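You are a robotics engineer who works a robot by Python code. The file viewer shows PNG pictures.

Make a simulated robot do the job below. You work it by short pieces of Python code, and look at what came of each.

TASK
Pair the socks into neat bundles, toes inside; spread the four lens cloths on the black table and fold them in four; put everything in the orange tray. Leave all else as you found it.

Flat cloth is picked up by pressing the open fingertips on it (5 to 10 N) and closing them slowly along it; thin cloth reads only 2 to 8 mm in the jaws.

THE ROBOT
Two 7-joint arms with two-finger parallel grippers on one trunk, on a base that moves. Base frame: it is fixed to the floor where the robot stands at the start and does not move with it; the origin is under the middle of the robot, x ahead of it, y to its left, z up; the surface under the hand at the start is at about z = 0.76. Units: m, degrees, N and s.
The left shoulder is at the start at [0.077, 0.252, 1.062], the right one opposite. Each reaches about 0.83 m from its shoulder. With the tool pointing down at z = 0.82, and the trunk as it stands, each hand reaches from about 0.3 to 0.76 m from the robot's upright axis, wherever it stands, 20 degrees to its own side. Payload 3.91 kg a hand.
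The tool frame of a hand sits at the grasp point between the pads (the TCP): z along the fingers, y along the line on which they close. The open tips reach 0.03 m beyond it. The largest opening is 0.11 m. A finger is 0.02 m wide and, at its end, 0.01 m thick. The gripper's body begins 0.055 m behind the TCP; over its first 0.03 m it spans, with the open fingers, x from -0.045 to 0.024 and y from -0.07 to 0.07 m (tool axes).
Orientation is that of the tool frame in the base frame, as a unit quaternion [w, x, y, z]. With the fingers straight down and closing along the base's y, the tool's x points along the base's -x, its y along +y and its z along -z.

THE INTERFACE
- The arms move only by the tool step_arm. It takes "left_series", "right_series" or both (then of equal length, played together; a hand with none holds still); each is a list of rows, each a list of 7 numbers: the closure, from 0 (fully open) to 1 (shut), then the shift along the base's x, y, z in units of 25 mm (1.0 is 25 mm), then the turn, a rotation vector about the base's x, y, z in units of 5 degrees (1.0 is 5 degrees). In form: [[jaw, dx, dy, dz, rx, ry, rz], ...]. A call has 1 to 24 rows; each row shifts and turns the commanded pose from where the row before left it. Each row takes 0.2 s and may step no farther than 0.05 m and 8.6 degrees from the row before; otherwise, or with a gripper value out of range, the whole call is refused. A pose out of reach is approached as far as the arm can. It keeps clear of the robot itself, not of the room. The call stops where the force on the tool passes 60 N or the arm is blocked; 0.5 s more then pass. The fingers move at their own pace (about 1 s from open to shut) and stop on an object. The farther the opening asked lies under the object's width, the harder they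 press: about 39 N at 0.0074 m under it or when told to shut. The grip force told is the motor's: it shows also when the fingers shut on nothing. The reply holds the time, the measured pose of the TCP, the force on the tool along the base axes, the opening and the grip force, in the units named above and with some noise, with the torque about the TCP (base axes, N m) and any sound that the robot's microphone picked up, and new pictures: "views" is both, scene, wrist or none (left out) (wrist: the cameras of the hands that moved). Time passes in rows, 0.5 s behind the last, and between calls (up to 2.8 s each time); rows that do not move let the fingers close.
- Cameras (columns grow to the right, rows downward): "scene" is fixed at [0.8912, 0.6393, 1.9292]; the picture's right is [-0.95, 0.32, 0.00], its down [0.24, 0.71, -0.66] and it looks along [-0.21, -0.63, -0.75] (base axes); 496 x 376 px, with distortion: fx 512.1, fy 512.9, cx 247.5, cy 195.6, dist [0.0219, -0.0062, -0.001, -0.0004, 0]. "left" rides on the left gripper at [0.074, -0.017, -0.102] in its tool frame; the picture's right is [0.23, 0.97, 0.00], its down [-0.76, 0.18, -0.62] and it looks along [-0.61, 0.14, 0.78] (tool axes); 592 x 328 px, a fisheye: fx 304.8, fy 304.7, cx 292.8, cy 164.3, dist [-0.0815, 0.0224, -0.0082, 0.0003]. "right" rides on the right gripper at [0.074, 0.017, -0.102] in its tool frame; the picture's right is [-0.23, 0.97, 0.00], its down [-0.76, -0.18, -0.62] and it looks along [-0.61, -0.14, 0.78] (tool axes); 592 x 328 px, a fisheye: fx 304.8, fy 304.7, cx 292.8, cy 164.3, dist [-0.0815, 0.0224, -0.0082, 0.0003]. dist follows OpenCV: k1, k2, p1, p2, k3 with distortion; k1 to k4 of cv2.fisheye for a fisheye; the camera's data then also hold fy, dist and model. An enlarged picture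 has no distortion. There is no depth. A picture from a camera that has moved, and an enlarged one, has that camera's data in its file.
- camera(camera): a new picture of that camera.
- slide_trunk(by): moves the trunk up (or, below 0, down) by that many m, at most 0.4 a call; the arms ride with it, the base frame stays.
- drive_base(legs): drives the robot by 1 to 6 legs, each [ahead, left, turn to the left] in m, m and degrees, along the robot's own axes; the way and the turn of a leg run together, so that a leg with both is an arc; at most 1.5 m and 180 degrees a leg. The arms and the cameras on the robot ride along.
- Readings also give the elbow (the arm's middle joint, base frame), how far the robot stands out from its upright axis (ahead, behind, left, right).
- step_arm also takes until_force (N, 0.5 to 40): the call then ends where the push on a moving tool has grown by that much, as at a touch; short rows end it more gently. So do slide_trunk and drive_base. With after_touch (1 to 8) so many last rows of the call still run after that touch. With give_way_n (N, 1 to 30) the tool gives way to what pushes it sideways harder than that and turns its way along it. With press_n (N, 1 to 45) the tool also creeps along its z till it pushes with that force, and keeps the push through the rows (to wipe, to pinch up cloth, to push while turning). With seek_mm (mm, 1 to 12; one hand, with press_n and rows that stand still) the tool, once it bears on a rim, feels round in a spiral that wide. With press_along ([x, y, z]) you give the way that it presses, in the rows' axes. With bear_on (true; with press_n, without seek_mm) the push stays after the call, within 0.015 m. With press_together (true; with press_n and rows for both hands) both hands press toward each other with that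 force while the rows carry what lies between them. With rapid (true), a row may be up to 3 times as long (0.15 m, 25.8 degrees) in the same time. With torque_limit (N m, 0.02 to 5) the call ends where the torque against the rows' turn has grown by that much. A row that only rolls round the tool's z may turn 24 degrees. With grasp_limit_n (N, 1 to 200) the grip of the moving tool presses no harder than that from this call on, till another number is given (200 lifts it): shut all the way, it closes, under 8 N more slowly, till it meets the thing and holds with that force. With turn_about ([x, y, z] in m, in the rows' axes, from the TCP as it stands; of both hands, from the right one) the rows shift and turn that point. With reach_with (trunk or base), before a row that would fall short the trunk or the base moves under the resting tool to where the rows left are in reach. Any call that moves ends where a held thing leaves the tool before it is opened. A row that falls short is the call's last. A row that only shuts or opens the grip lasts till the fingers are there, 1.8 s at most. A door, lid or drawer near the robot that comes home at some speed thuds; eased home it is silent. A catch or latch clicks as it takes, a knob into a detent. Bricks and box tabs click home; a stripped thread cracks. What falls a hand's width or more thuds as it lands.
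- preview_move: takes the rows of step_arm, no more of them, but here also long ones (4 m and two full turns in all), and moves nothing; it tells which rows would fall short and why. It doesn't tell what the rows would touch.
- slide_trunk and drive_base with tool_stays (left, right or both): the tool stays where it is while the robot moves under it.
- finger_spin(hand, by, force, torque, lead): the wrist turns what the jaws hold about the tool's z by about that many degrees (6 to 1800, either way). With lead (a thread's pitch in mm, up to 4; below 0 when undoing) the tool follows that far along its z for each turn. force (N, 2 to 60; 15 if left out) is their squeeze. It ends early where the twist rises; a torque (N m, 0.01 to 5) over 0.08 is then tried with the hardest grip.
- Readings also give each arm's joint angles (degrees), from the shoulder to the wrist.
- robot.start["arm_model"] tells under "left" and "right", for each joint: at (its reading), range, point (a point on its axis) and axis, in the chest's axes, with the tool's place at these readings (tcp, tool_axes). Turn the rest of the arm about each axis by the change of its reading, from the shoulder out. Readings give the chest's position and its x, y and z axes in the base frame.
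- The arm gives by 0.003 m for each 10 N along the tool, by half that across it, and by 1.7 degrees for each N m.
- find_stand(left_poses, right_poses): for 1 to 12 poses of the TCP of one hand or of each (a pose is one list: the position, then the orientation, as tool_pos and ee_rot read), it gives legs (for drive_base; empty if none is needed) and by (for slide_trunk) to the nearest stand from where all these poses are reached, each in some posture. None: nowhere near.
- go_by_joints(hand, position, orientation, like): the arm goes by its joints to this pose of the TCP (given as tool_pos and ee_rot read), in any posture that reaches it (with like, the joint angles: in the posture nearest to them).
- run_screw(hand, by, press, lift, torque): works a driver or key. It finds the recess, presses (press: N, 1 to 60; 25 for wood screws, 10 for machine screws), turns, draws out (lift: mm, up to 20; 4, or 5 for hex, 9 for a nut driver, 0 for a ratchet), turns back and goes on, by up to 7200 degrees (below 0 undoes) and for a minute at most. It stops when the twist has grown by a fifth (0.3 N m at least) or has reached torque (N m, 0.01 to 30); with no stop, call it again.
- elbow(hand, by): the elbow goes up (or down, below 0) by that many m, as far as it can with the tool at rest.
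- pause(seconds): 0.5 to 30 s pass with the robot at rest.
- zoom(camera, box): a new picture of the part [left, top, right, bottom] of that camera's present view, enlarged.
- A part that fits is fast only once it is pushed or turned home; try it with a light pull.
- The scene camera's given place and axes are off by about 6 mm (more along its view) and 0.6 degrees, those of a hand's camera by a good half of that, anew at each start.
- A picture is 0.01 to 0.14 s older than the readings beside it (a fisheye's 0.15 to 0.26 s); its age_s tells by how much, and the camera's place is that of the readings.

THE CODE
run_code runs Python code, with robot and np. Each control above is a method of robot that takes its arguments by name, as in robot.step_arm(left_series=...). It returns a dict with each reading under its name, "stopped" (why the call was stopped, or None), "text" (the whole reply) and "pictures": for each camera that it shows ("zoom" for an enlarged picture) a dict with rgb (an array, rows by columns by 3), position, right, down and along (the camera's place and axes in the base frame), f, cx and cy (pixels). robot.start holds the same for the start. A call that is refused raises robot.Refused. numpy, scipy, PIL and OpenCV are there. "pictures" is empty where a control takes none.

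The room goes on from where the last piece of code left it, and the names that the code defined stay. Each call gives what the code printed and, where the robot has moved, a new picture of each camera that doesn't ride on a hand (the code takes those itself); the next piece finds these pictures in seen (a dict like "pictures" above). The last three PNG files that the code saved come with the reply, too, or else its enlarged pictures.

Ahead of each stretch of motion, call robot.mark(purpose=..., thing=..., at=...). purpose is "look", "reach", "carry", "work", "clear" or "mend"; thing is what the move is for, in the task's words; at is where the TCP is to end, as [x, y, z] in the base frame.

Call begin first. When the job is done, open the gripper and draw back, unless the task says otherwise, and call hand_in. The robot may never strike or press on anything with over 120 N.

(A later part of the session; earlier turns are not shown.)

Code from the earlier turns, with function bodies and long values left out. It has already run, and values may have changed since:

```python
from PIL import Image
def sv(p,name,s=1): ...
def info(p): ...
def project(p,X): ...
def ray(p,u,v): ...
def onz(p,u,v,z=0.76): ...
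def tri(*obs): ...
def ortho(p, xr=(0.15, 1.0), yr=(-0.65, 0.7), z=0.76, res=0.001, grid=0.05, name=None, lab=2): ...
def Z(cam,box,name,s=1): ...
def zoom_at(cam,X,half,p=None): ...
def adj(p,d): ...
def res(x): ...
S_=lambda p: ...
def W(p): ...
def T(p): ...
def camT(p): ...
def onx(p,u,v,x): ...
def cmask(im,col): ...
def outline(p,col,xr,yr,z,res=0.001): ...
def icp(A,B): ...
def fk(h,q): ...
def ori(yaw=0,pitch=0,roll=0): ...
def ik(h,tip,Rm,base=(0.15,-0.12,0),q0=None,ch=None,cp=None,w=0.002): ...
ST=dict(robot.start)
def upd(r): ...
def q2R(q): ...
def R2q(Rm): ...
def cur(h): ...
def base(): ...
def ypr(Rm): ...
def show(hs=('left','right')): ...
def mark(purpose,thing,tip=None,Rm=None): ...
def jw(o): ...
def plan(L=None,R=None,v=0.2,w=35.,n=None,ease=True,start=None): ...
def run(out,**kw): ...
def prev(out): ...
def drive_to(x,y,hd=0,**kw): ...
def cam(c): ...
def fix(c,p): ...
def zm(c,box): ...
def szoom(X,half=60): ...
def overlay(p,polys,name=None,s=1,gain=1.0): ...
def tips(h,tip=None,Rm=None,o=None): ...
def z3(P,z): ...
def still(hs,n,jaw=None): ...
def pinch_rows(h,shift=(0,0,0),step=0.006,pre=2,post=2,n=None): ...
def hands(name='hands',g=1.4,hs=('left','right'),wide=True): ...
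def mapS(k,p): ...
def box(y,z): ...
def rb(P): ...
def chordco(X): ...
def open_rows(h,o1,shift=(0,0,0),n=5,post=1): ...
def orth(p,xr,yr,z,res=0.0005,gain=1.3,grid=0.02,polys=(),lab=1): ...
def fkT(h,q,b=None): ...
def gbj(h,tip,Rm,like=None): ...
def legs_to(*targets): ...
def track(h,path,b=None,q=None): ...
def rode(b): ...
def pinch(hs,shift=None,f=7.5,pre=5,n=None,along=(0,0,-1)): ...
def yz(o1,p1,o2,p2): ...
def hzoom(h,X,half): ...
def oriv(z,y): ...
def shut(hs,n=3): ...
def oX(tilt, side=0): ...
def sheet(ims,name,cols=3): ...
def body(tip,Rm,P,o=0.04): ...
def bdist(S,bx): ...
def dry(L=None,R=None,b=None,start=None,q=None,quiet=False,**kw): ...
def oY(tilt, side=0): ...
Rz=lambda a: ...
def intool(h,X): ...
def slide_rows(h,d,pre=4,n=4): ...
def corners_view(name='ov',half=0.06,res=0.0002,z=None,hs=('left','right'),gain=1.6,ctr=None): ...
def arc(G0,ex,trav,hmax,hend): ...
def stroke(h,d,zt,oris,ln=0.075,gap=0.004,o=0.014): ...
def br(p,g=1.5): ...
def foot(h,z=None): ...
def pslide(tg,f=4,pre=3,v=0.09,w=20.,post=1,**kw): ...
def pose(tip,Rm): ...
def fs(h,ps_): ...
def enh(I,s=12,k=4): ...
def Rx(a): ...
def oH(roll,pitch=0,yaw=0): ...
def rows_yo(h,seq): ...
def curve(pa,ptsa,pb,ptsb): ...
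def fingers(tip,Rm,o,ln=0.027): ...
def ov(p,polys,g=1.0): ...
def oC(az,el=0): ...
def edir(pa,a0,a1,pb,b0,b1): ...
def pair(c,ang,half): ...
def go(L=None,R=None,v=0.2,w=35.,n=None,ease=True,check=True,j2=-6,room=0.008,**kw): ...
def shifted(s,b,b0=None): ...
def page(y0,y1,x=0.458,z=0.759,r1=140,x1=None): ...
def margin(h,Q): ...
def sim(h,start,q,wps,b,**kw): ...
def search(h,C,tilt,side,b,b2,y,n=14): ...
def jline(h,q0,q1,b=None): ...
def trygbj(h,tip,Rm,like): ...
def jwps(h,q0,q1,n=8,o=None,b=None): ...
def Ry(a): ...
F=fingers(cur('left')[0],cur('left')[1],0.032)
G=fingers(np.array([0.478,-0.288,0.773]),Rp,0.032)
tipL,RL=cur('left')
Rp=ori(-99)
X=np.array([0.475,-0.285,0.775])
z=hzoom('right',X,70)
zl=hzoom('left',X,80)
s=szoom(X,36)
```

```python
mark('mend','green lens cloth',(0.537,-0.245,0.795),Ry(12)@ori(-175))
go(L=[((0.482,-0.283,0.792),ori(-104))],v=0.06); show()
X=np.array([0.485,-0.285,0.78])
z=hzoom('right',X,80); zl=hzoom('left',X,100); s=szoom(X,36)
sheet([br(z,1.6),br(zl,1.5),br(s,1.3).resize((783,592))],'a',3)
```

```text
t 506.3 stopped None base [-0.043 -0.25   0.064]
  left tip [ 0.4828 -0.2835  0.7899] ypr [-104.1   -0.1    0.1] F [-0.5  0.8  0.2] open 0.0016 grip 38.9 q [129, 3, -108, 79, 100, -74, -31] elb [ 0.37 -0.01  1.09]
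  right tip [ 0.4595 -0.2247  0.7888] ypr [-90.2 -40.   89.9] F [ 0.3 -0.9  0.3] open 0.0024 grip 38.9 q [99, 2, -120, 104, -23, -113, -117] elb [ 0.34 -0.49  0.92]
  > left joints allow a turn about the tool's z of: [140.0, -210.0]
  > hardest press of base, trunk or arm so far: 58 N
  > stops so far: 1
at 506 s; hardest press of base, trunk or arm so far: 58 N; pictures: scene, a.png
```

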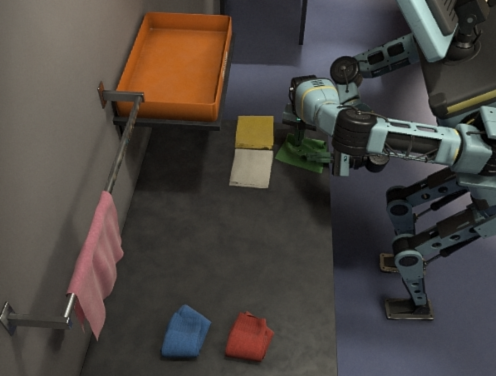

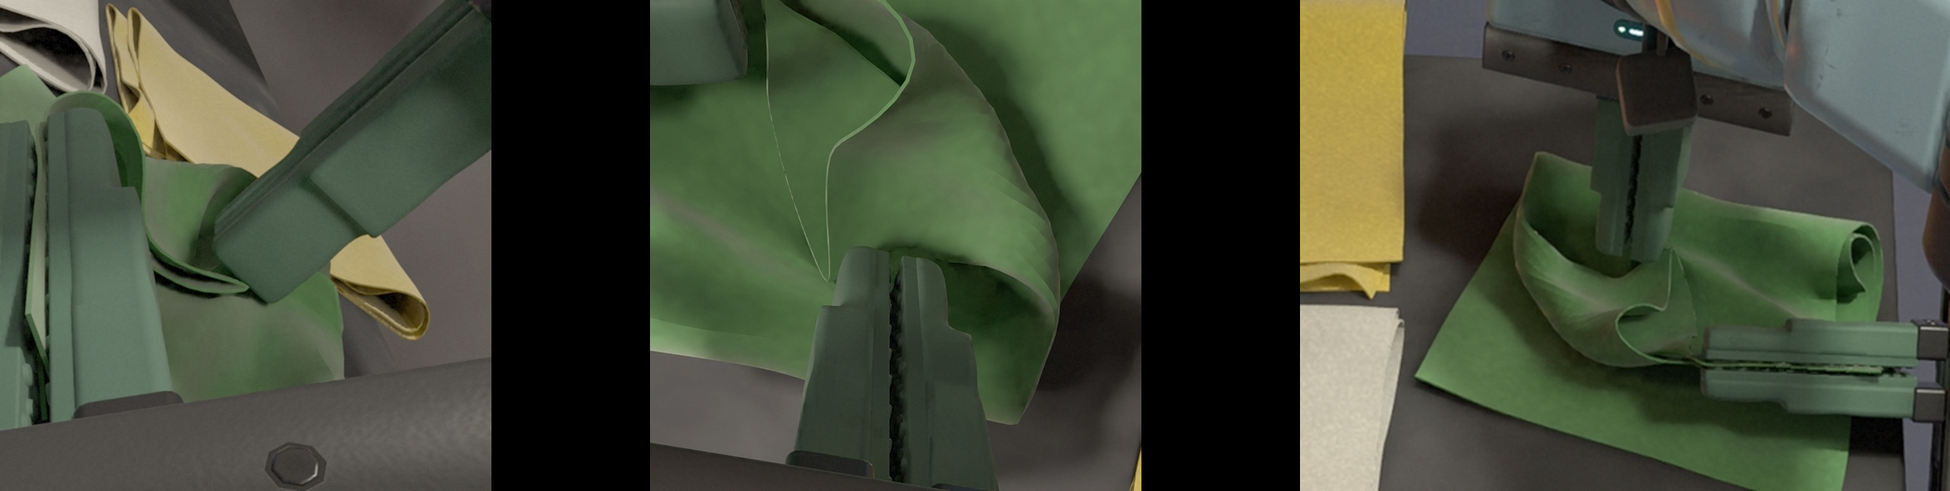

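```python
s=szoom(np.array([0.48,-0.26,0.76]),45)
orth(s,(0.36,0.60),(-0.40,-0.12),0.76,res=0.00035).save('a.png')
br(zl,1.6).resize((900,900),Image.LANCZOS).save('b.png'); br(z,1.8).resize((900,900),Image.LANCZOS).save('c.png')
```

```text
at 506 s; hardest press of base, trunk or arm so far: 58 N; pictures: a.png, b.png, c.png
```

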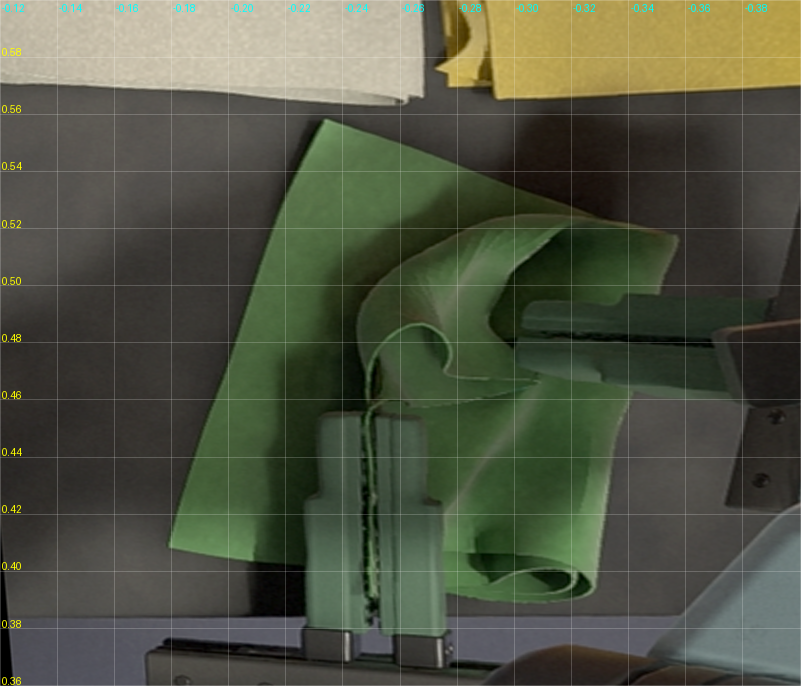

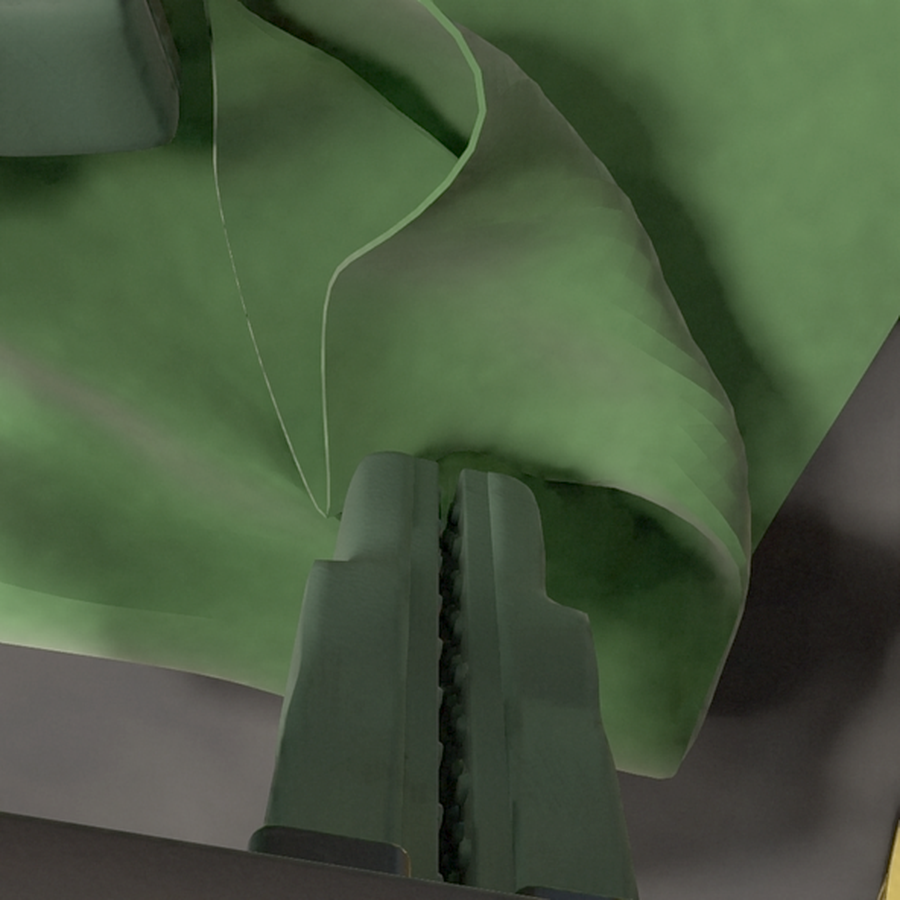

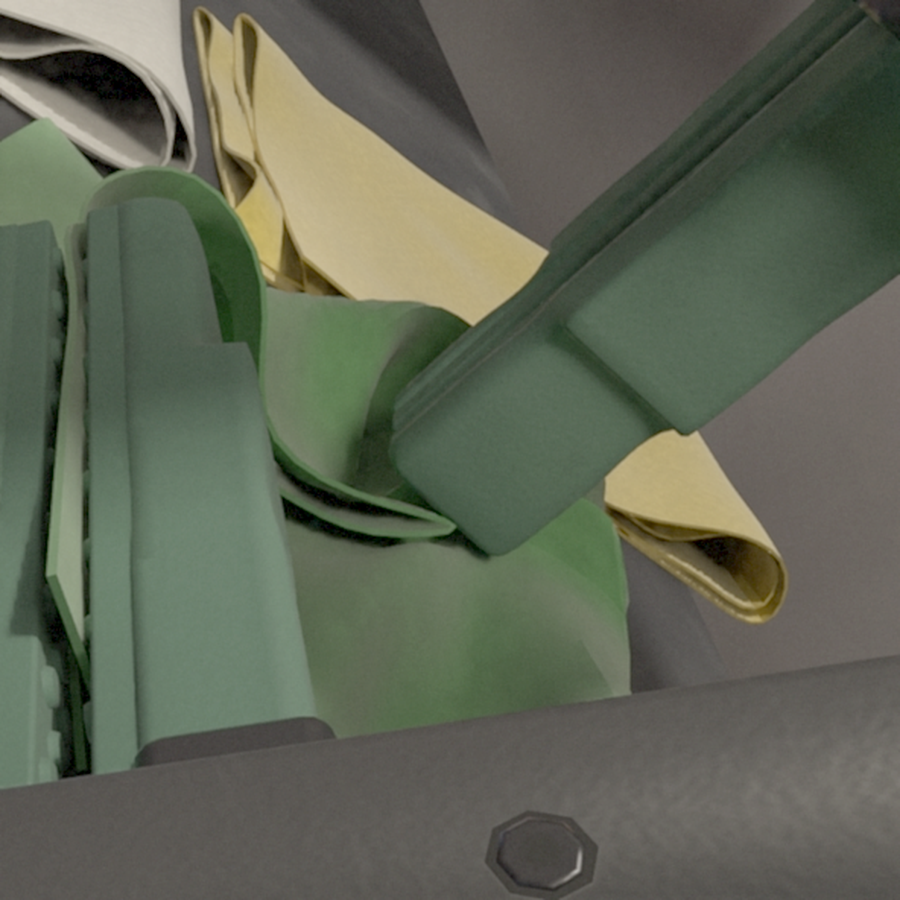

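```python
Rs=oY(0,-45)
wp=[((0.483,-0.2835,0.791),ori(-104),0.014),((0.484,-0.281,0.815),ori(-102),0.02),((0.495,-0.25,0.84),oY(0,-20),0.045),((0.51,-0.20,0.823),Rs,0.065)]
d=dry(L=wp); print(d['q']['left'].round())
d=dry(L=[((0.51,-0.245,0.78),Rs),((0.535,-0.245,0.78),Rs)],**d); print(d['q']['left'].round())
```

```text
left n 11 err 0.0002 min [113, 3, -109, 78, 100, -75, -50] max [131, 38, -91, 93, 115, -49, -25] elb [0.31 0.19 1.02] {}
   hand-hand 0.037
[113.  38. -91.  93. 115. -49. -50.]
left n 5 err 0.0 min [109, 29, -93, 81, 112, -49, -53] max [113, 38, -91, 93, 115, -44, -48] elb [0.33 0.14 0.99] {}
   hand-hand 0.051
[109.  29. -92.  81. 115. -47. -53.]
at 506 s; hardest press of base, trunk or arm so far: 58 N; pictures: none, as the robot has not moved
```

```python
mark('mend','green lens cloth',wp[-1][0],Rs)
run({'left':rows_yo('left',[(cur('left')[0],0.016)]*3)})
go(L=[((0.484,-0.281,0.815),ori(-102),0.016)]+wp[2:],v=0.12,w=35); show()
X=np.array([0.485,-0.25,0.785])
z=hzoom('right',X,80); zl=hzoom('left',X,90); s=szoom(X,36)
sheet([br(z,1.6),br(zl,1.5),br(s,1.3).resize((783,592))],'a',3)
```

```text
t 509.8 stopped None base [-0.043 -0.25   0.064]
  left tip [ 0.5096 -0.2004  0.8233] ypr [-90.4  45.2   0.4] F [1.4 1.7 0.7] open 0.0651 grip 0.0 q [114, 39, -92, 93, 116, -49, -50] elb [0.31 0.19 1.02]
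  right tip [ 0.4594 -0.2248  0.7888] ypr [-90.2 -40.   89.8] F [-0.4 -0.4  0.5] open 0.0024 grip 39.2 q [99, 2, -120, 105, -22, -114, -117] elb [ 0.34 -0.49  0.92]
  > left joints allow a turn about the tool's z of: [120.0, -250.0]
  > hardest press of base, trunk or arm so far: 58 N
  > stops so far: 1
at 510 s; hardest press of base, trunk or arm so far: 58 N; pictures: scene, a.png
```

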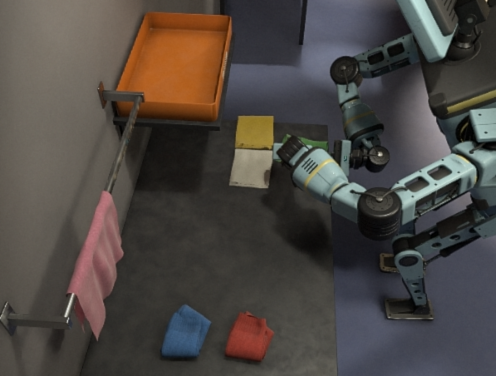

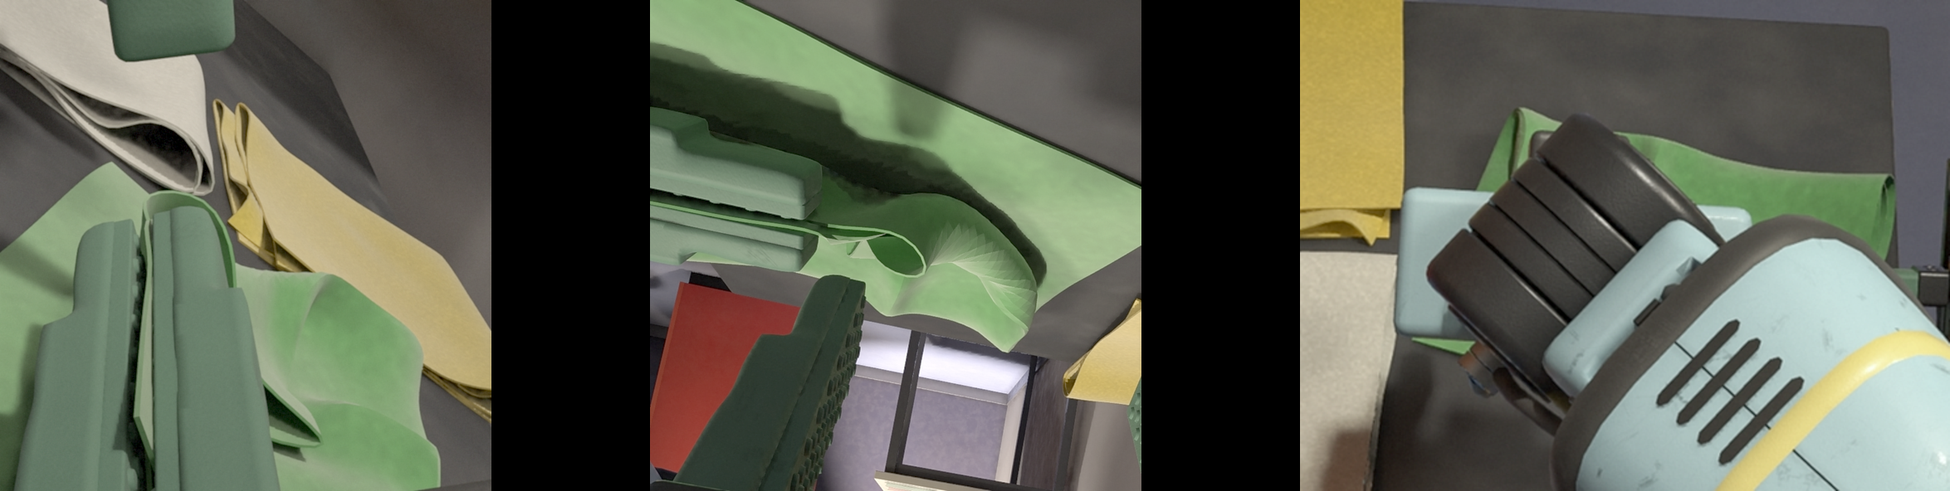

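```python
X=np.array([0.478,-0.235,0.79])
zl=hzoom('left',X,60); z=hzoom('right',np.array([0.47,-0.25,0.785]),60)
tipL,RL=cur('left'); tipR,RR=cur('right')
F=fingers(tipL,RL,0.065); FR=fingers(tipR,RR,0.0024)
ov(zl,F+FR,1.6).resize((1184,1184),Image.LANCZOS).save('a.png'); ov(z,F+FR,1.7).resize((1184,1184),Image.LANCZOS).save('b.png')
print(np.round(zl['position'],3),np.round(z['position'],3))
```

```text
[ 0.493 -0.055  0.864] [ 0.328 -0.177  0.85 ]
at 510 s; hardest press of base, trunk or arm so far: 58 N; pictures: a.png, b.png
```

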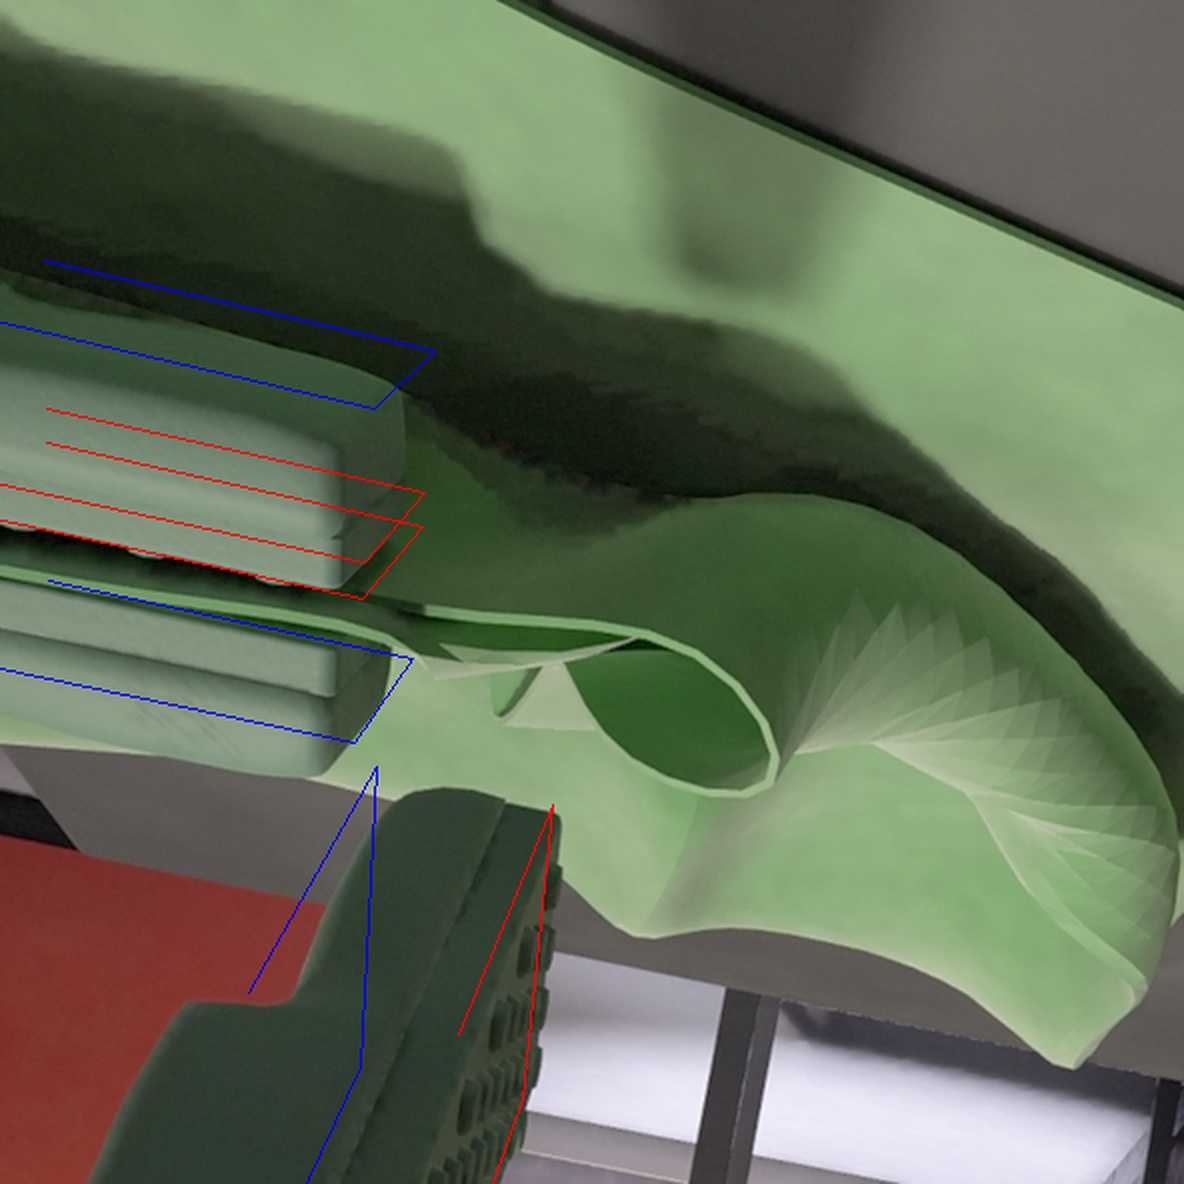

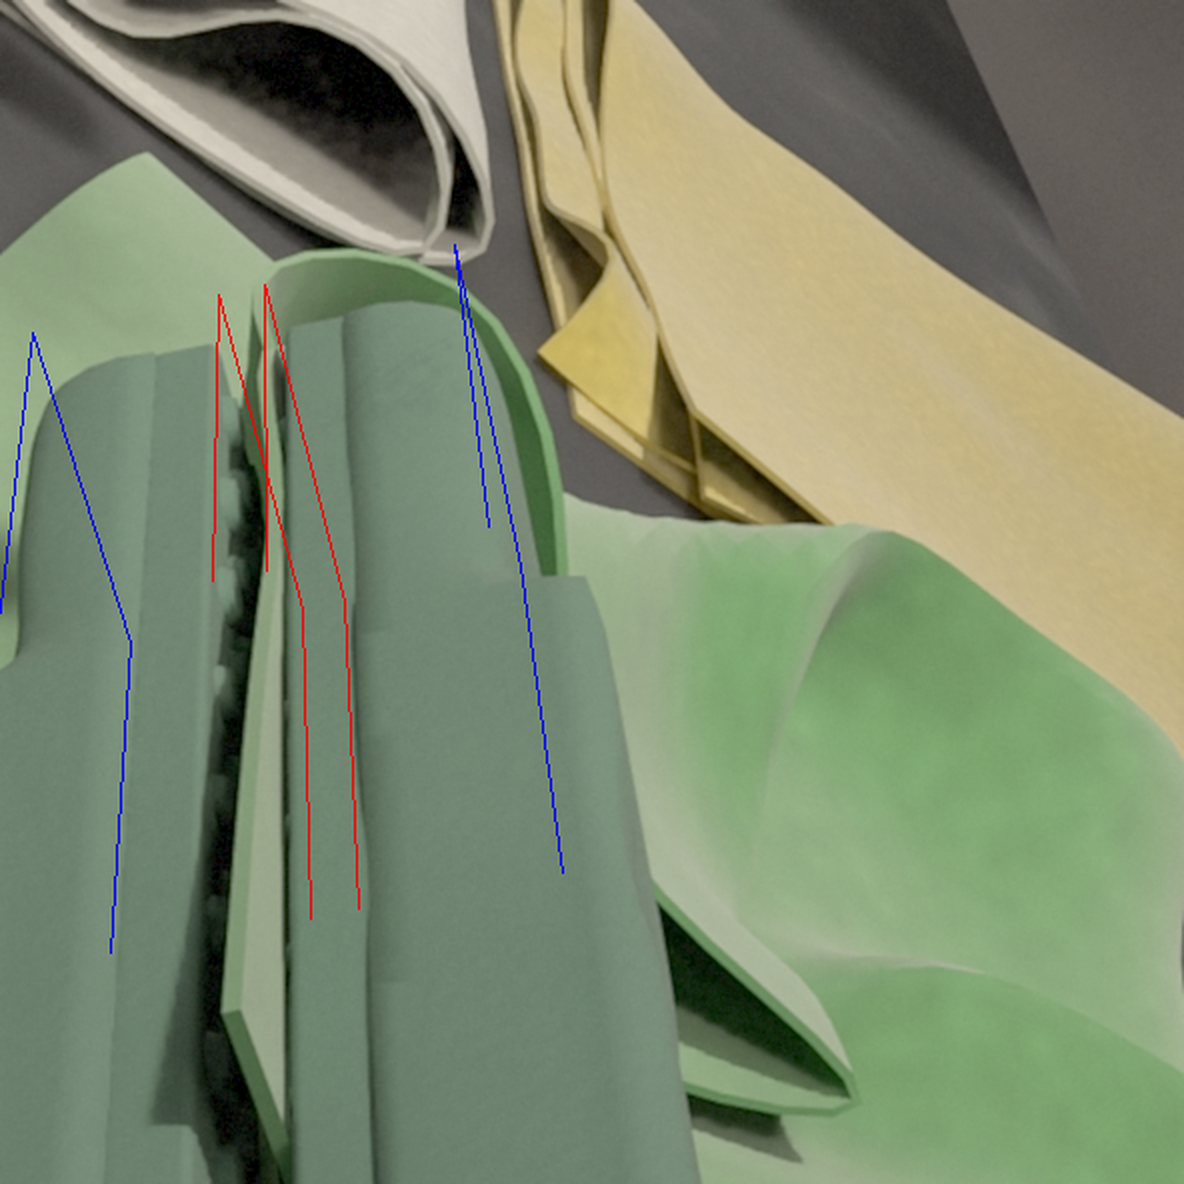

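```python
print('C',tri((zl,250,357),(z,427,550)))
print('tip upper corner',tri((zl,169,347),(z,170,308)))
Lc=np.array([(425,608),(520,620),(630,633),(690,655),(740,692),(775,760),(768,785),(735,793),(680,785),(620,745),(585,705),(565,662),(500,715)])/2
Rc=np.array([(250,300),(275,268),(330,250),(400,258),(470,292),(515,350),(550,430),(565,570),(660,890),(760,975),(855,1080)])/2
Rd=np.vstack([np.linspace(Rc[i],Rc[i+1],25) for i in range(len(Rc)-1)])
for a in Lc:
    res=[tri((zl,*a),(z,*b)) for b in Rd]; e=np.array([r[1][0] for r in res])
    idx=[i for i in range(1,len(e)-1) if e[i]<=e[i-1] and e[i]<e[i+1] and e[i]<0.003]
    print(a*2,[(res[i][0].round(4).tolist(),e[i],(Rd[i]*2).round().tolist()) for i in idx])
for a in Lc: print(a*2,(lambda d,o:(o+d*(-0.222-o[1])/d[1]).round(4))(ray(zl,*a),np.array(zl['position'])))
```

```text
[0.4845, -0.2315, 0.7918], np.float64(0.0004), [403.0, 259.0]), ([0.4845, -0.2319, 0.7918], np.float64(0.0005), [409.0, 262.0]), ([0.4846, -0.2324, 0.7917], np.float64(0.0007), [418.0, 266.0]), ([0.4846, -0.2328, 0.7917], np.float64(0.0008), [423.0, 269.0]), ([0.4846, -0.2332, 0.7917], np.float64(0.0009), [429.0, 272.0]), ([0.4846, -0.2336, 0.7916], np.float64(0.001), [435.0, 275.0]), ([0.4846, -0.2339, 0.7916], np.float64(0.0011), [441.0, 278.0]), ([0.4846, -0.2343, 0.7916], np.float64(0.0012), [447.0, 281.0]), ([0.4846, -0.2349, 0.7915], np.float64(0.0014), [455.0, 285.0]), ([0.4846, -0.2353, 0.7915], np.float64(0.0015), [461.0, 288.0]), ([0.4846, -0.2356, 0.7914], np.float64(0.0016), [467.0, 291.0]), ([0.4845, -0.237, 0.791], np.float64(0.0017), [481.0, 306.0]), ([0.4845, -0.2385, 0.7905], np.float64(0.0018), [496.0, 326.0]), ([0.4844, -0.2403, 0.7898], np.float64(0.0019), [513.0, 348.0]), ([0.4834, -0.2528, 0.7826], np.float64(0.0), [563.0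, 552.0]), ([0.4833, -0.2538, 0.7819], np.float64(0.0003), [565.0, 570.0])]
[775. 760.] [([0.4874, -0.2432, 0.7908], np.float64(0.0006), [519.0, 360.0]), ([0.4873, -0.2443, 0.7903], np.float64(0.0007), [527.0, 377.0]), ([0.4873, -0.2457, 0.7896], np.float64(0.0008), [535.0, 397.0]), ([0.4872, -0.2471, 0.789], np.float64(0.0009), [544.0, 417.0]), ([0.4872, -0.2481, 0.7886], np.float64(0.001), [550.0, 430.0]), ([0.487, -0.2497, 0.7875], np.float64(0.0014), [553.0, 459.0]), ([0.4868, -0.2517, 0.7862], np.float64(0.0019), [557.0, 494.0]), ([0.4866, -0.254, 0.7847], np.float64(0.0025), [561.0, 535.0])]
[768. 785.] [([0.487, -0.2437, 0.7917], np.float64(0.0016), [522.0, 367.0]), ([0.4869, -0.2449, 0.7912], np.float64(0.0017), [530.0, 383.0]), ([0.4868, -0.246, 0.7907], np.float64(0.0018), [537.0, 400.0]), ([0.4868, -0.2474, 0.79], np.float64(0.0019), [546.0, 420.0]), ([0.4867, -0.2481, 0.7897], np.float64(0.002), [550.0, 430.0]), ([0.4866, -0.2494, 0.7889], np.float64(0.0023), [552.0, 453.0]), ([0.4864, -0.2517, 0.7874], np.float64(0.0029), [557.0, 494.0])]
[735. 793.] [([0.4845, -0.2425, 0.7931], np.float64(0.0019), [521.0, 363.0]), ([0.4844, -0.2436, 0.7926], np.float64(0.002), [528.0, 380.0]), ([0.4843, -0.245, 0.7919], np.float64(0.0021), [537.0, 400.0]), ([0.4843, -0.2461, 0.7914], np.float64(0.0022), [544.0, 417.0]), ([0.4842, -0.2471, 0.791], np.float64(0.0023), [550.0, 430.0]), ([0.484, -0.2486, 0.79], np.float64(0.0027), [553.0, 459.0])]
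[680. 785.] [([0.4804, -0.2407, 0.7943], np.float64(0.0016), [521.0, 363.0]), ([0.4803, -0.242, 0.7937], np.float64(0.0017), [530.0, 383.0]), ([0.4802, -0.2431, 0.7933], np.float64(0.0018), [537.0, 400.0]), ([0.48, -0.2444, 0.7927], np.float64(0.0019), [546.0, 420.0]), ([0.48, -0.2451, 0.7924], np.float64(0.002), [550.0, 430.0]), ([0.4799, -0.246, 0.7918], np.float64(0.0022), [552.0, 448.0]), ([0.4797, -0.2475, 0.7908], np.float64(0.0026), [555.0, 477.0])]
[620. 745.] [([0.4759, -0.2382, 0.7947], np.float64(0.0001), [519.0, 360.0]), ([0.4757, -0.2397, 0.794], np.float64(0.0002), [530.0, 383.0]), ([0.4756, -0.241, 0.7934], np.float64(0.0003), [538.0, 403.0]), ([0.4754, -0.2422, 0.7929], np.float64(0.0004), [547.0, 423.0]), ([0.4753, -0.243, 0.7925], np.float64(0.0005), [551.0, 436.0]), ([0.4751, -0.2444, 0.7915], np.float64(0.0009), [554.0, 465.0]), ([0.4749, -0.2456, 0.7907], np.float64(0.0012), [556.0, 488.0]), ([0.4747, -0.2468, 0.79], np.float64(0.0015), [559.0, 512.0]), ([0.4745, -0.2483, 0.789], np.float64(0.0019), [562.0, 541.0]), ([0.4742, -0.2498, 0.788], np.float64(0.0023), [565.0, 570.0])]
[585. 705.] [([0.4739, -0.2281, 0.7962], np.float64(0.0), [406.0, 261.0]), ([0.4739, -0.2284, 0.7962], np.float64(0.0001), [412.0, 264.0]), ([0.4739, -0.2288, 0.7962], np.float64(0.0002), [418.0, 266.0]), ([0.4739, -0.2291, 0.7962], np.float64(0.0003), [423.0, 269.0]), ([0.4739, -0.2295, 0.7961], np.float64(0.0004), [429.0, 272.0]), ([0.4738, -0.2298, 0.7961], np.float64(0.0005), [435.0, 275.0]), ([0.4738, -0.2301, 0.7961], np.float64(0.0006), [441.0, 278.0]), ([0.4738, -0.2305, 0.796], np.float64(0.0007), [447.0, 281.0]), ([0.4738, -0.2308, 0.796], np.float64(0.0008), [452.0, 284.0]), ([0.4738, -0.2312, 0.796], np.float64(0.0009), [458.0, 286.0]), ([0.4738, -0.2315, 0.7959],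 np.float64(0.001), [464.0, 289.0]), ([0.4737, -0.2326, 0.7957], np.float64(0.0011), [478.0, 302.0]), ([0.4735, -0.2343, 0.7951], np.float64(0.0012), [496.0, 326.0]), ([0.472, -0.2451, 0.7896], np.float64(0.0), [559.0, 512.0]), ([0.4718, -0.246, 0.789], np.float64(0.0002), [561.0, 529.0]), ([0.4716, -0.2472, 0.7882], np.float64(0.0005), [563.0, 552.0]), ([0.4715, -0.2481, 0.7876], np.float64(0.0008), [565.0, 570.0])]
[565. 662.] [([0.4724, -0.2242, 0.795], np.float64(0.0), [339.0, 251.0]), ([0.4724, -0.2245, 0.795], np.float64(0.0002), [348.0, 252.0]), ([0.4725, -0.2248, 0.7951], np.float64(0.0003), [353.0, 253.0]), ([0.4725, -0.2252, 0.7951], np.float64(0.0005), [362.0, 254.0]), ([0.4725, -0.2255, 0.7952], np.float64(0.0007), [371.0, 255.0]), ([0.4725, -0.2259, 0.7953], np.float64(0.0009), [380.0, 256.0]), ([0.4725, -0.2263, 0.7953], np.float64(0.0011), [388.0, 257.0]), ([0.4725, -0.2266, 0.7954], np.float64(0.0013), [397.0, 258.0]), ([0.4724, -0.2269, 0.7954], np.float64(0.0014), [403.0, 259.0]), ([0.4724, -0.2273, 0.7953], np.float64(0.0015), [409.0, 262.0]), ([0.4724, -0.2276, 0.7953], np.float64(0.0016), [415.0, 265.0]), ([0.4724, -0.2279, 0.7953], np.float64(0.0017), [420.0, 268.0]), ([0.4724, -0.2283, 0.7953], np.float64(0.0018), [426.0, 271.0]), ([0.4724, -0.2286, 0.7952], np.float64(0.0019), [432.0, 274.0]), ([0.4723, -0.2289, 0.7952], np.float64(0.002), [438.0, 276.0]), ([0.4723, -0.2293, 0.7952], np.float64(0.0021), [444.0, 279.0]), ([0.4723, -0.2296, 0.7951], np.float64(0.0022), [450.0, 282.0]), ([0.4723, -0.23, 0.7951], np.float64(0.0023), [455.0, 285.0]), ([0.4722, -0.2303, 0.7951], np.float64(0.0024), [461.0, 288.0]), ([0.4722, -0.2306, 0.795], np.float64(0.0025), [467.0, 291.0]), ([0.4721, -0.2315, 0.7948], np.float64(0.0026), [478.0, 302.0]), ([0.472, -0.2329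, 0.7943], np.float64(0.0027), [492.0, 321.0]), ([0.4718, -0.2344, 0.7938], np.float64(0.0028), [509.0, 343.0]), ([0.4687, -0.254, 0.7828], np.float64(0.0), [601.0, 690.0]), ([0.4654, -0.2807, 0.772], np.float64(0.0), [804.0, 1023.0]), ([0.4653, -0.2821, 0.7716], np.float64(0.0001), [815.0, 1036.0]), ([0.4652, -0.2829, 0.7713], np.float64(0.0002), [823.0, 1045.0]), ([0.4651, -0.2843, 0.7709], np.float64(0.0003), [835.0, 1058.0]), ([0.465, -0.2856, 0.7704], np.float64(0.0004), [847.0, 1071.0])]
[500. 715.] [([0.4683, -0.2275, 0.7985], np.float64(0.0), [429.0, 272.0]), ([0.4682, -0.2279, 0.7985], np.float64(0.0001), [435.0, 275.0]), ([0.4682, -0.2282, 0.7985], np.float64(0.0002), [441.0, 278.0]), ([0.4682, -0.2285, 0.7985], np.float64(0.0003), [447.0, 281.0]), ([0.4682, -0.2289, 0.7984], np.float64(0.0004), [452.0, 284.0]), ([0.4682, -0.2292, 0.7984], np.float64(0.0005), [458.0, 286.0]), ([0.4681, -0.2295, 0.7984], np.float64(0.0006), [464.0, 289.0]), ([0.468, -0.2307, 0.7981], np.float64(0.0007), [479.0, 304.0]), ([0.4678, -0.2324, 0.7976], np.float64(0.0008), [498.0, 328.0]), ([0.4663, -0.241, 0.7934], np.float64(0.0), [556.0, 482.0]), ([0.4661, -0.2418, 0.7929], np.float64(0.0002), [558.0, 500.0]), ([0.4659, -0.2429, 0.7921], np.float64(0.0005), [560.0, 523.0]), ([0.4656, -0.244, 0.7914], np.float64(0.0008), [562.0, 547.0]), ([0.4655, -0.2449, 0.7909], np.float64(0.001), [564.0, 564.0]), ([0.4654, -0.2451, 0.7907], np.float64(0.0011), [565.0, 570.0])]
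[425. 608.] [ 0.4627 -0.222   0.7942]
[520. 620.] [ 0.4692 -0.222   0.7936]
[630. 633.] [ 0.4767 -0.222   0.7928]
[690. 655.] [ 0.481  -0.222   0.7934]
[740. 692.] [ 0.4849 -0.222   0.7953]
[775. 760.] [ 0.4882 -0.222   0.7996]
[768. 785.] [ 0.488  -0.222   0.8015]
[735. 793.] [ 0.4858 -0.222   0.8026]
[680. 785.] [ 0.482  -0.222   0.8029]
[620. 745.] [ 0.4775 -0.222   0.8009]
[585. 705.] [ 0.4746 -0.222   0.7986]
[565. 662.] [ 0.4727 -0.222   0.7959]
[500. 715.] [ 0.4691 -0.222   0.8006]
at 510 s; hardest press of base, trunk or arm so far: 58 N; pictures: none, as the robot has not moved
```

```python
Rq=Rx(-25)@ori(-180)
cdir=np.array([0,-np.cos(np.radians(25)),np.sin(np.radians(25))])
pad=np.array([0.4715,-0.237,0.805]); tipq=pad+0.015*cdir
wp=[((0.49,-0.228,0.83),Rx(-35)@ori(-135),0.04),(tipq,Rq,0.03)]
d=dry(L=wp); print(d['q']['left'].round())
d2=dry(L=[((0.474,-0.25,0.785),Rq),((0.49,-0.255,0.81),Rx(-20)@ori(-120)),((0.505,-0.24,0.812),Rx(-25)@ori(-60)),((0.512,-0.222,0.80),Rx(-35)@ori(0))],**d); print(d2['q']['left'].round())
```

```text
left n 16 err 0.0001 min [113, 26, -95, 93, 96, -61, -112] max [119, 39, -92, 97, 116, -49, -50] elb [0.35 0.12 1.04] {}
   hand-hand 0.053
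[ 119.   26.  -95.   97.   96.  -61. -112.]
left n 29 err 0.0002 min [117, 21, -100, 88, 94, -64, -112] max [122, 31, -95, 97, 110, -49, 49] elb [0.33 0.15 1.04] {}
   hand-hand 0.043
[ 120.   31. -100.   90.  110.  -49.   49.]
at 510 s; hardest press of base, trunk or arm so far: 58 N; pictures: none, as the robot has not moved
```

```python
mark('mend','green lens cloth',tipq,Rq)
go(L=wp,v=0.1,w=45); show(['left'])
X=np.array([0.476,-0.24,0.79])
zl2=hzoom('left',X,50); z2=hzoom('right',X,60)
tipL,RL=cur('left'); F=fingers(tipL,RL,0.03)
loop=np.array([(0.4627,-0.222,0.7942),(0.477,-0.224,0.793),(0.4845,-0.2315,0.7918),(0.4875,-0.243,0.791),(0.484,-0.2465,0.791),(0.472,-0.247,0.788),(0.4687,-0.254,0.783),(0.461,-0.286,0.772)])
ov(zl2,F+[(loop,(255,255,0))],1.7).resize((1000,1000),Image.LANCZOS).save('a.png'); ov(z2,F+[(loop,(255,255,0))],1.7).resize((1000,1000),Image.LANCZOS).save('b.png')
print(np.round(zl2['position'],3))
```

```text
t 512.9 stopped None base [-0.043 -0.25   0.064]
  left tip [ 0.4713 -0.2502  0.8105] ypr [-179.8    0.2   24.9] F [0.9 1.2 0.3] open 0.0305 grip 0.1 q [119, 26, -94, 98, 95, -62, -111] elb [0.35 0.12 1.04]
  > left joints allow a turn about the tool's z of: [60.0, -320.0]
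  > hardest press of base, trunk or arm so far: 58 N
  > stops so far: 1
[ 0.545 -0.18   0.923]
at 513 s; hardest press of base, trunk or arm so far: 58 N; pictures: scene, a.png, b.png
```

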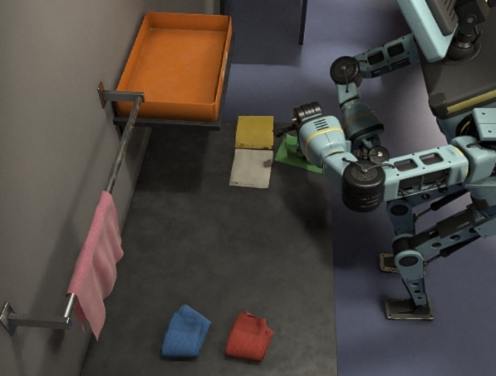

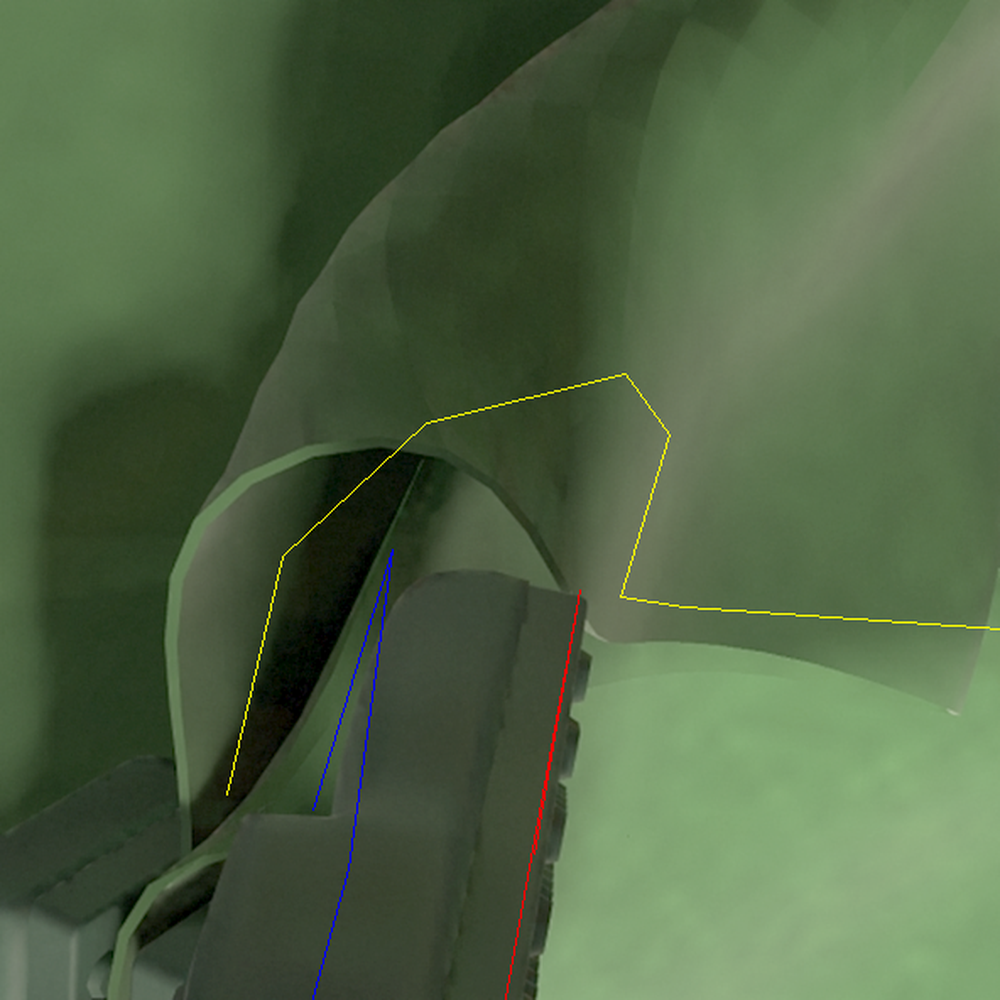

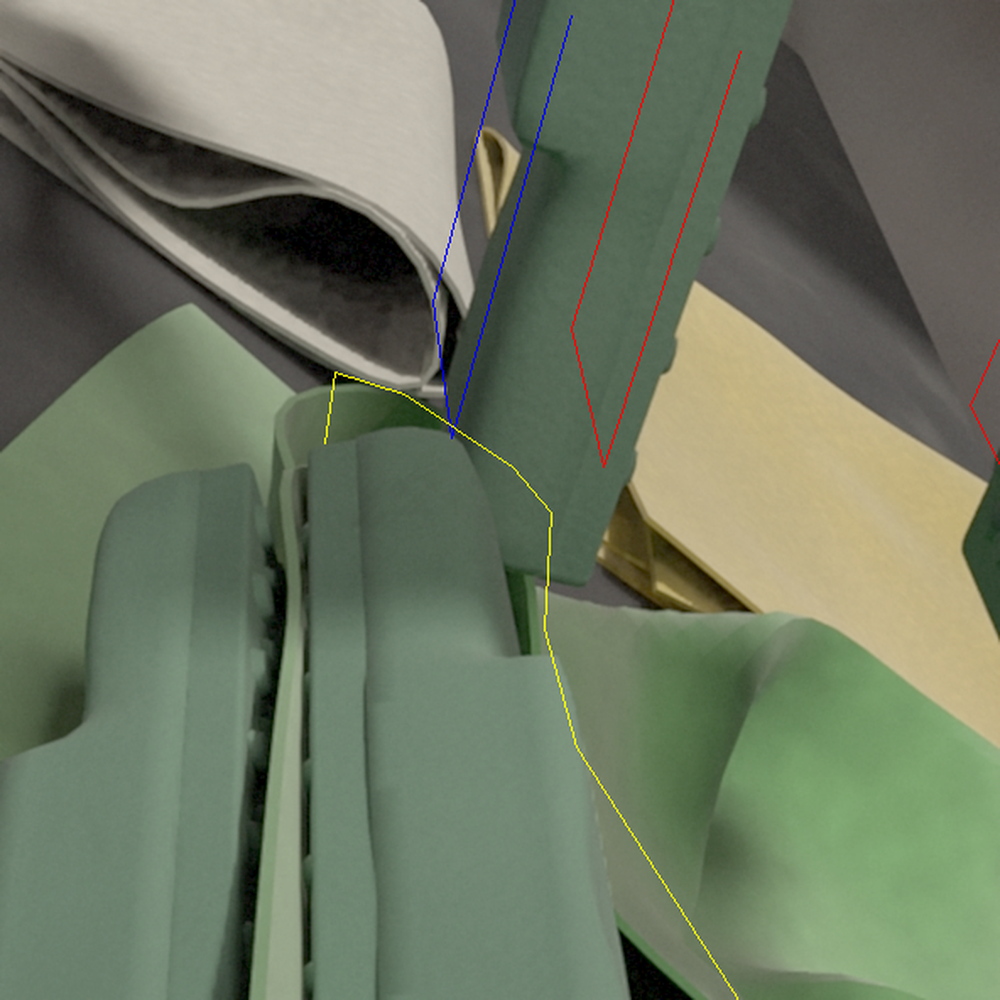

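```python
k=592/1000
print('C',tri((zl,250,357),(zl2,958*k,714*k)))
C2=np.array([(185,850),(172,700),(172,590),(200,520),(255,475),(320,448),(390,445),(450,462),(500,495),(565,585),(600,638),(680,643),(800,660),(958,714)])*k
Ld=np.vstack([np.linspace(Lc[i],Lc[i+1],20,endpoint=False) for i in range(len(Lc)-1)])
for a in C2:
    res=[tri((zl2,*a),(zl,*b)) for b in Ld]; e=np.array([np.linalg.norm(np.cross(ray(zl2,*a)/np.linalg.norm(ray(zl2,*a)),r[0]-np.array(zl2['position']))) for r in res])
    idx=[i for i in range(1,len(e)-1) if e[i]<e[i-1] and e[i]<e[i+1] and e[i]<0.002]
    print((a/k).round(),[(res[i][0].round(4).tolist(),round(float(e[i]),4)) for i in idx][:3],'| z=.798',onz(zl2,*a,0.798).round(4)[:2])
tipL,RL=cur('left'); print('pad corner',(tipL-0.01525*cdir).round(4))
```

```text
C (array([ 0.4599, -0.2784,  0.7799]), [0.0011, 0.0011])
[185. 850.] [] | z=.798 [ 0.4615 -0.2187]
[172. 700.] [([0.4694, -0.218, 0.7952], 0.0), ([0.4721, -0.2167, 0.7996], 0.0)] | z=.798 [ 0.4711 -0.2172]
[172. 590.] [([0.476, -0.2176, 0.7948], 0.0001), ([0.4815, -0.2146, 0.8051], 0.0)] | z=.798 [ 0.4777 -0.2167]
[200. 520.] [([0.4798, -0.2189, 0.7945], 0.0), ([0.4852, -0.2157, 0.805], 0.0)] | z=.798 [ 0.4816 -0.2178]
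[255. 475.] [([0.4824, -0.2216, 0.7942], 0.0), ([0.4868, -0.2187, 0.8034], 0.0)] | z=.798 [ 0.4842 -0.2204]
[320. 448.] [([0.4836, -0.2252, 0.7934], 0.0), ([0.4875, -0.2224, 0.8016], 0.0)] | z=.798 [ 0.4858 -0.2236]
[390. 445.] [([0.4829, -0.2299, 0.7913], 0.0), ([0.4872, -0.2265, 0.8002], 0.0)] | z=.798 [ 0.4861 -0.2273]
[450. 462.] [([0.4806, -0.2347, 0.7882], 0.0), ([0.4859, -0.2302, 0.7994], 0.0)] | z=.798 [ 0.4853 -0.2307]
[500. 495.] [([0.4774, -0.239, 0.7859], 0.0), ([0.4837, -0.2336, 0.7985], 0.0)] | z=.798 [ 0.4835 -0.2338]
[565. 585.] [([0.4701, -0.2454, 0.7832], 0.0001), ([0.4762, -0.2402, 0.7943], 0.0)] | z=.798 [ 0.4782 -0.2385]
[600. 638.] [([0.4661, -0.2489, 0.7822], 0.0001), ([0.4688, -0.2466, 0.787], 0.0001)] | z=.798 [ 0.4749 -0.2413]
[680. 643.] [([0.4638, -0.2563, 0.7791], 0.0), ([0.4673, -0.2531, 0.7852], 0.0)] | z=.798 [ 0.4746 -0.2463]
[800. 660.] [([0.4599, -0.2684, 0.7743], 0.0001), ([0.4647, -0.2634, 0.7829], 0.0)] | z=.798 [ 0.4734 -0.2544]
[958. 714.] [] | z=.798 [ 0.4696 -0.2664]
pad corner [ 0.4713 -0.2364  0.804 ]
at 513 s; hardest press of base, trunk or arm so far: 58 N; pictures: none, as the robot has not moved
```

```python
Rq=Rx(-10)@ori(-140); yo_=Rq[:,1]*np.sign(-Rq[1,1]); print(yo_.round(3))
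padc=np.array([0.4755,-0.2355,0.787]); tipq=padc+0.015*yo_
mark('mend','green lens cloth',tipq,Rq)
go(L=[(tipq+np.array([0,0.002,0.019]),Rq),(tipq,Rq)],v=0.03,w=40); show()
X=np.array([0.478,-0.24,0.79])
zl2=hzoom('left',X,55); z2=hzoom('right',X,60); s=szoom(X,30)
sheet([br(zl2,1.8),br(z2,1.7),br(s,1.3).resize((783,592))],'a',3)
```

```text
[ 0.643 -0.754  0.133]
t 515.5 stopped None base [-0.043 -0.25   0.064]
  left tip [ 0.4857 -0.2474  0.791 ] ypr [-140.4    6.4    7.6] F [ 0.8 -0.2  3.9] open 0.0302 grip 0.1 q [124, 17, -101, 88, 95, -70, -69] elb [0.36 0.07 1.06]
  right tip [ 0.4595 -0.2246  0.7878] ypr [-90.4 -40.   89.4] F [-0.5  0.7 -2.9] open 0.0024 grip 38.8 q [99, 2, -120, 104, -22, -113, -117] elb [ 0.34 -0.49  0.92]
  > left joints allow a turn about the tool's z of: [100.0, -240.0]
  > hardest press of base, trunk or arm so far: 58 N
  > stops so far: 1
at 516 s; hardest press of base, trunk or arm so far: 58 N; pictures: scene, a.png
```

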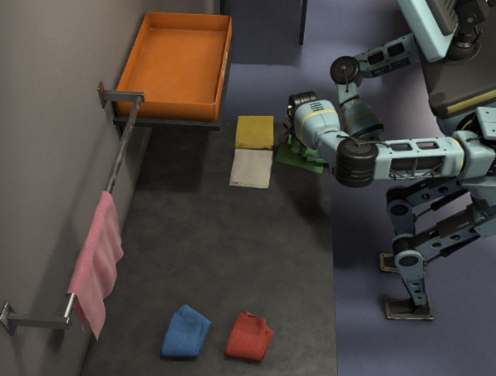

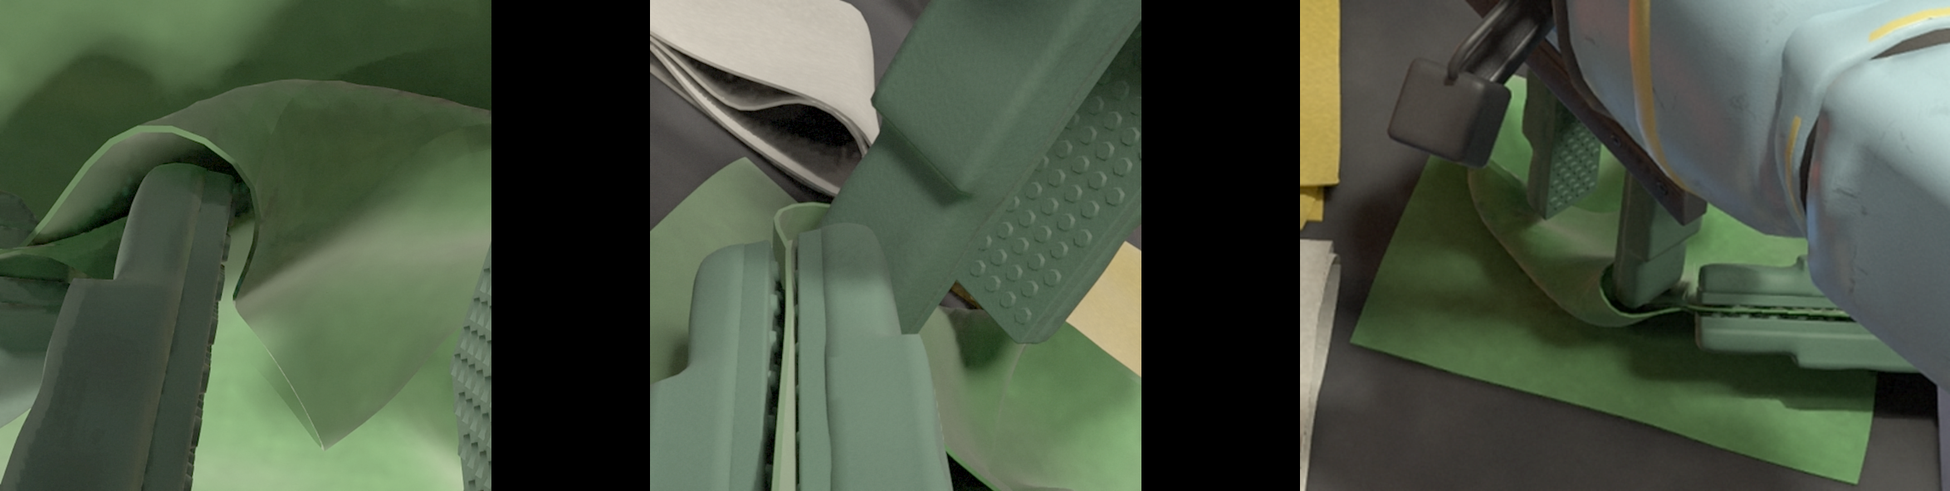

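```python
tp=cur('left')[0].copy()
d0=np.array([0.002,-0.003,-0.0025])
seq=[(tp+d0*0.6,0.03),(tp+d0,0.03)]+[(tp+d0-yo_*(0.03-o)/2,o) for o in(0.024,0.018,0.012,0.006)]+[(tp+d0-yo_*0.0135,0.0)]*3
mark('mend','green lens cloth',seq[-1][0],Rq)
run({'left':rows_yo('left',seq)}); show()
zl2=hzoom('left',X,55); z2=hzoom('right',X,60); s=szoom(X,30)
sheet([br(zl2,1.8),br(z2,1.7),br(s,1.3).resize((783,592))],'a',3)
```

```text
t 517.4 stopped None base [-0.043 -0.25   0.064]
  left tip [ 0.4794 -0.24    0.7849] ypr [-140.3    6.4    7.4] F [ 1.4 -0.6  0.5] open 0.0016 grip 32.3 q [123, 18, -101, 91, 94, -70, -68] elb [0.36 0.08 1.06]
  right tip [ 0.4591 -0.2244  0.7886] ypr [-90.2 -40.   89.8] F [-1.3  0.8  0.1] open 0.0024 grip 39.1 q [99, 2, -120, 104, -23, -113, -117] elb [ 0.34 -0.49  0.92]
  > left joints allow a turn about the tool's z of: [100.0, -240.0]
  > hardest press of base, trunk or arm so far: 58 N
  > stops so far: 1
at 517 s; hardest press of base, trunk or arm so far: 58 N; pictures: scene, a.png
```

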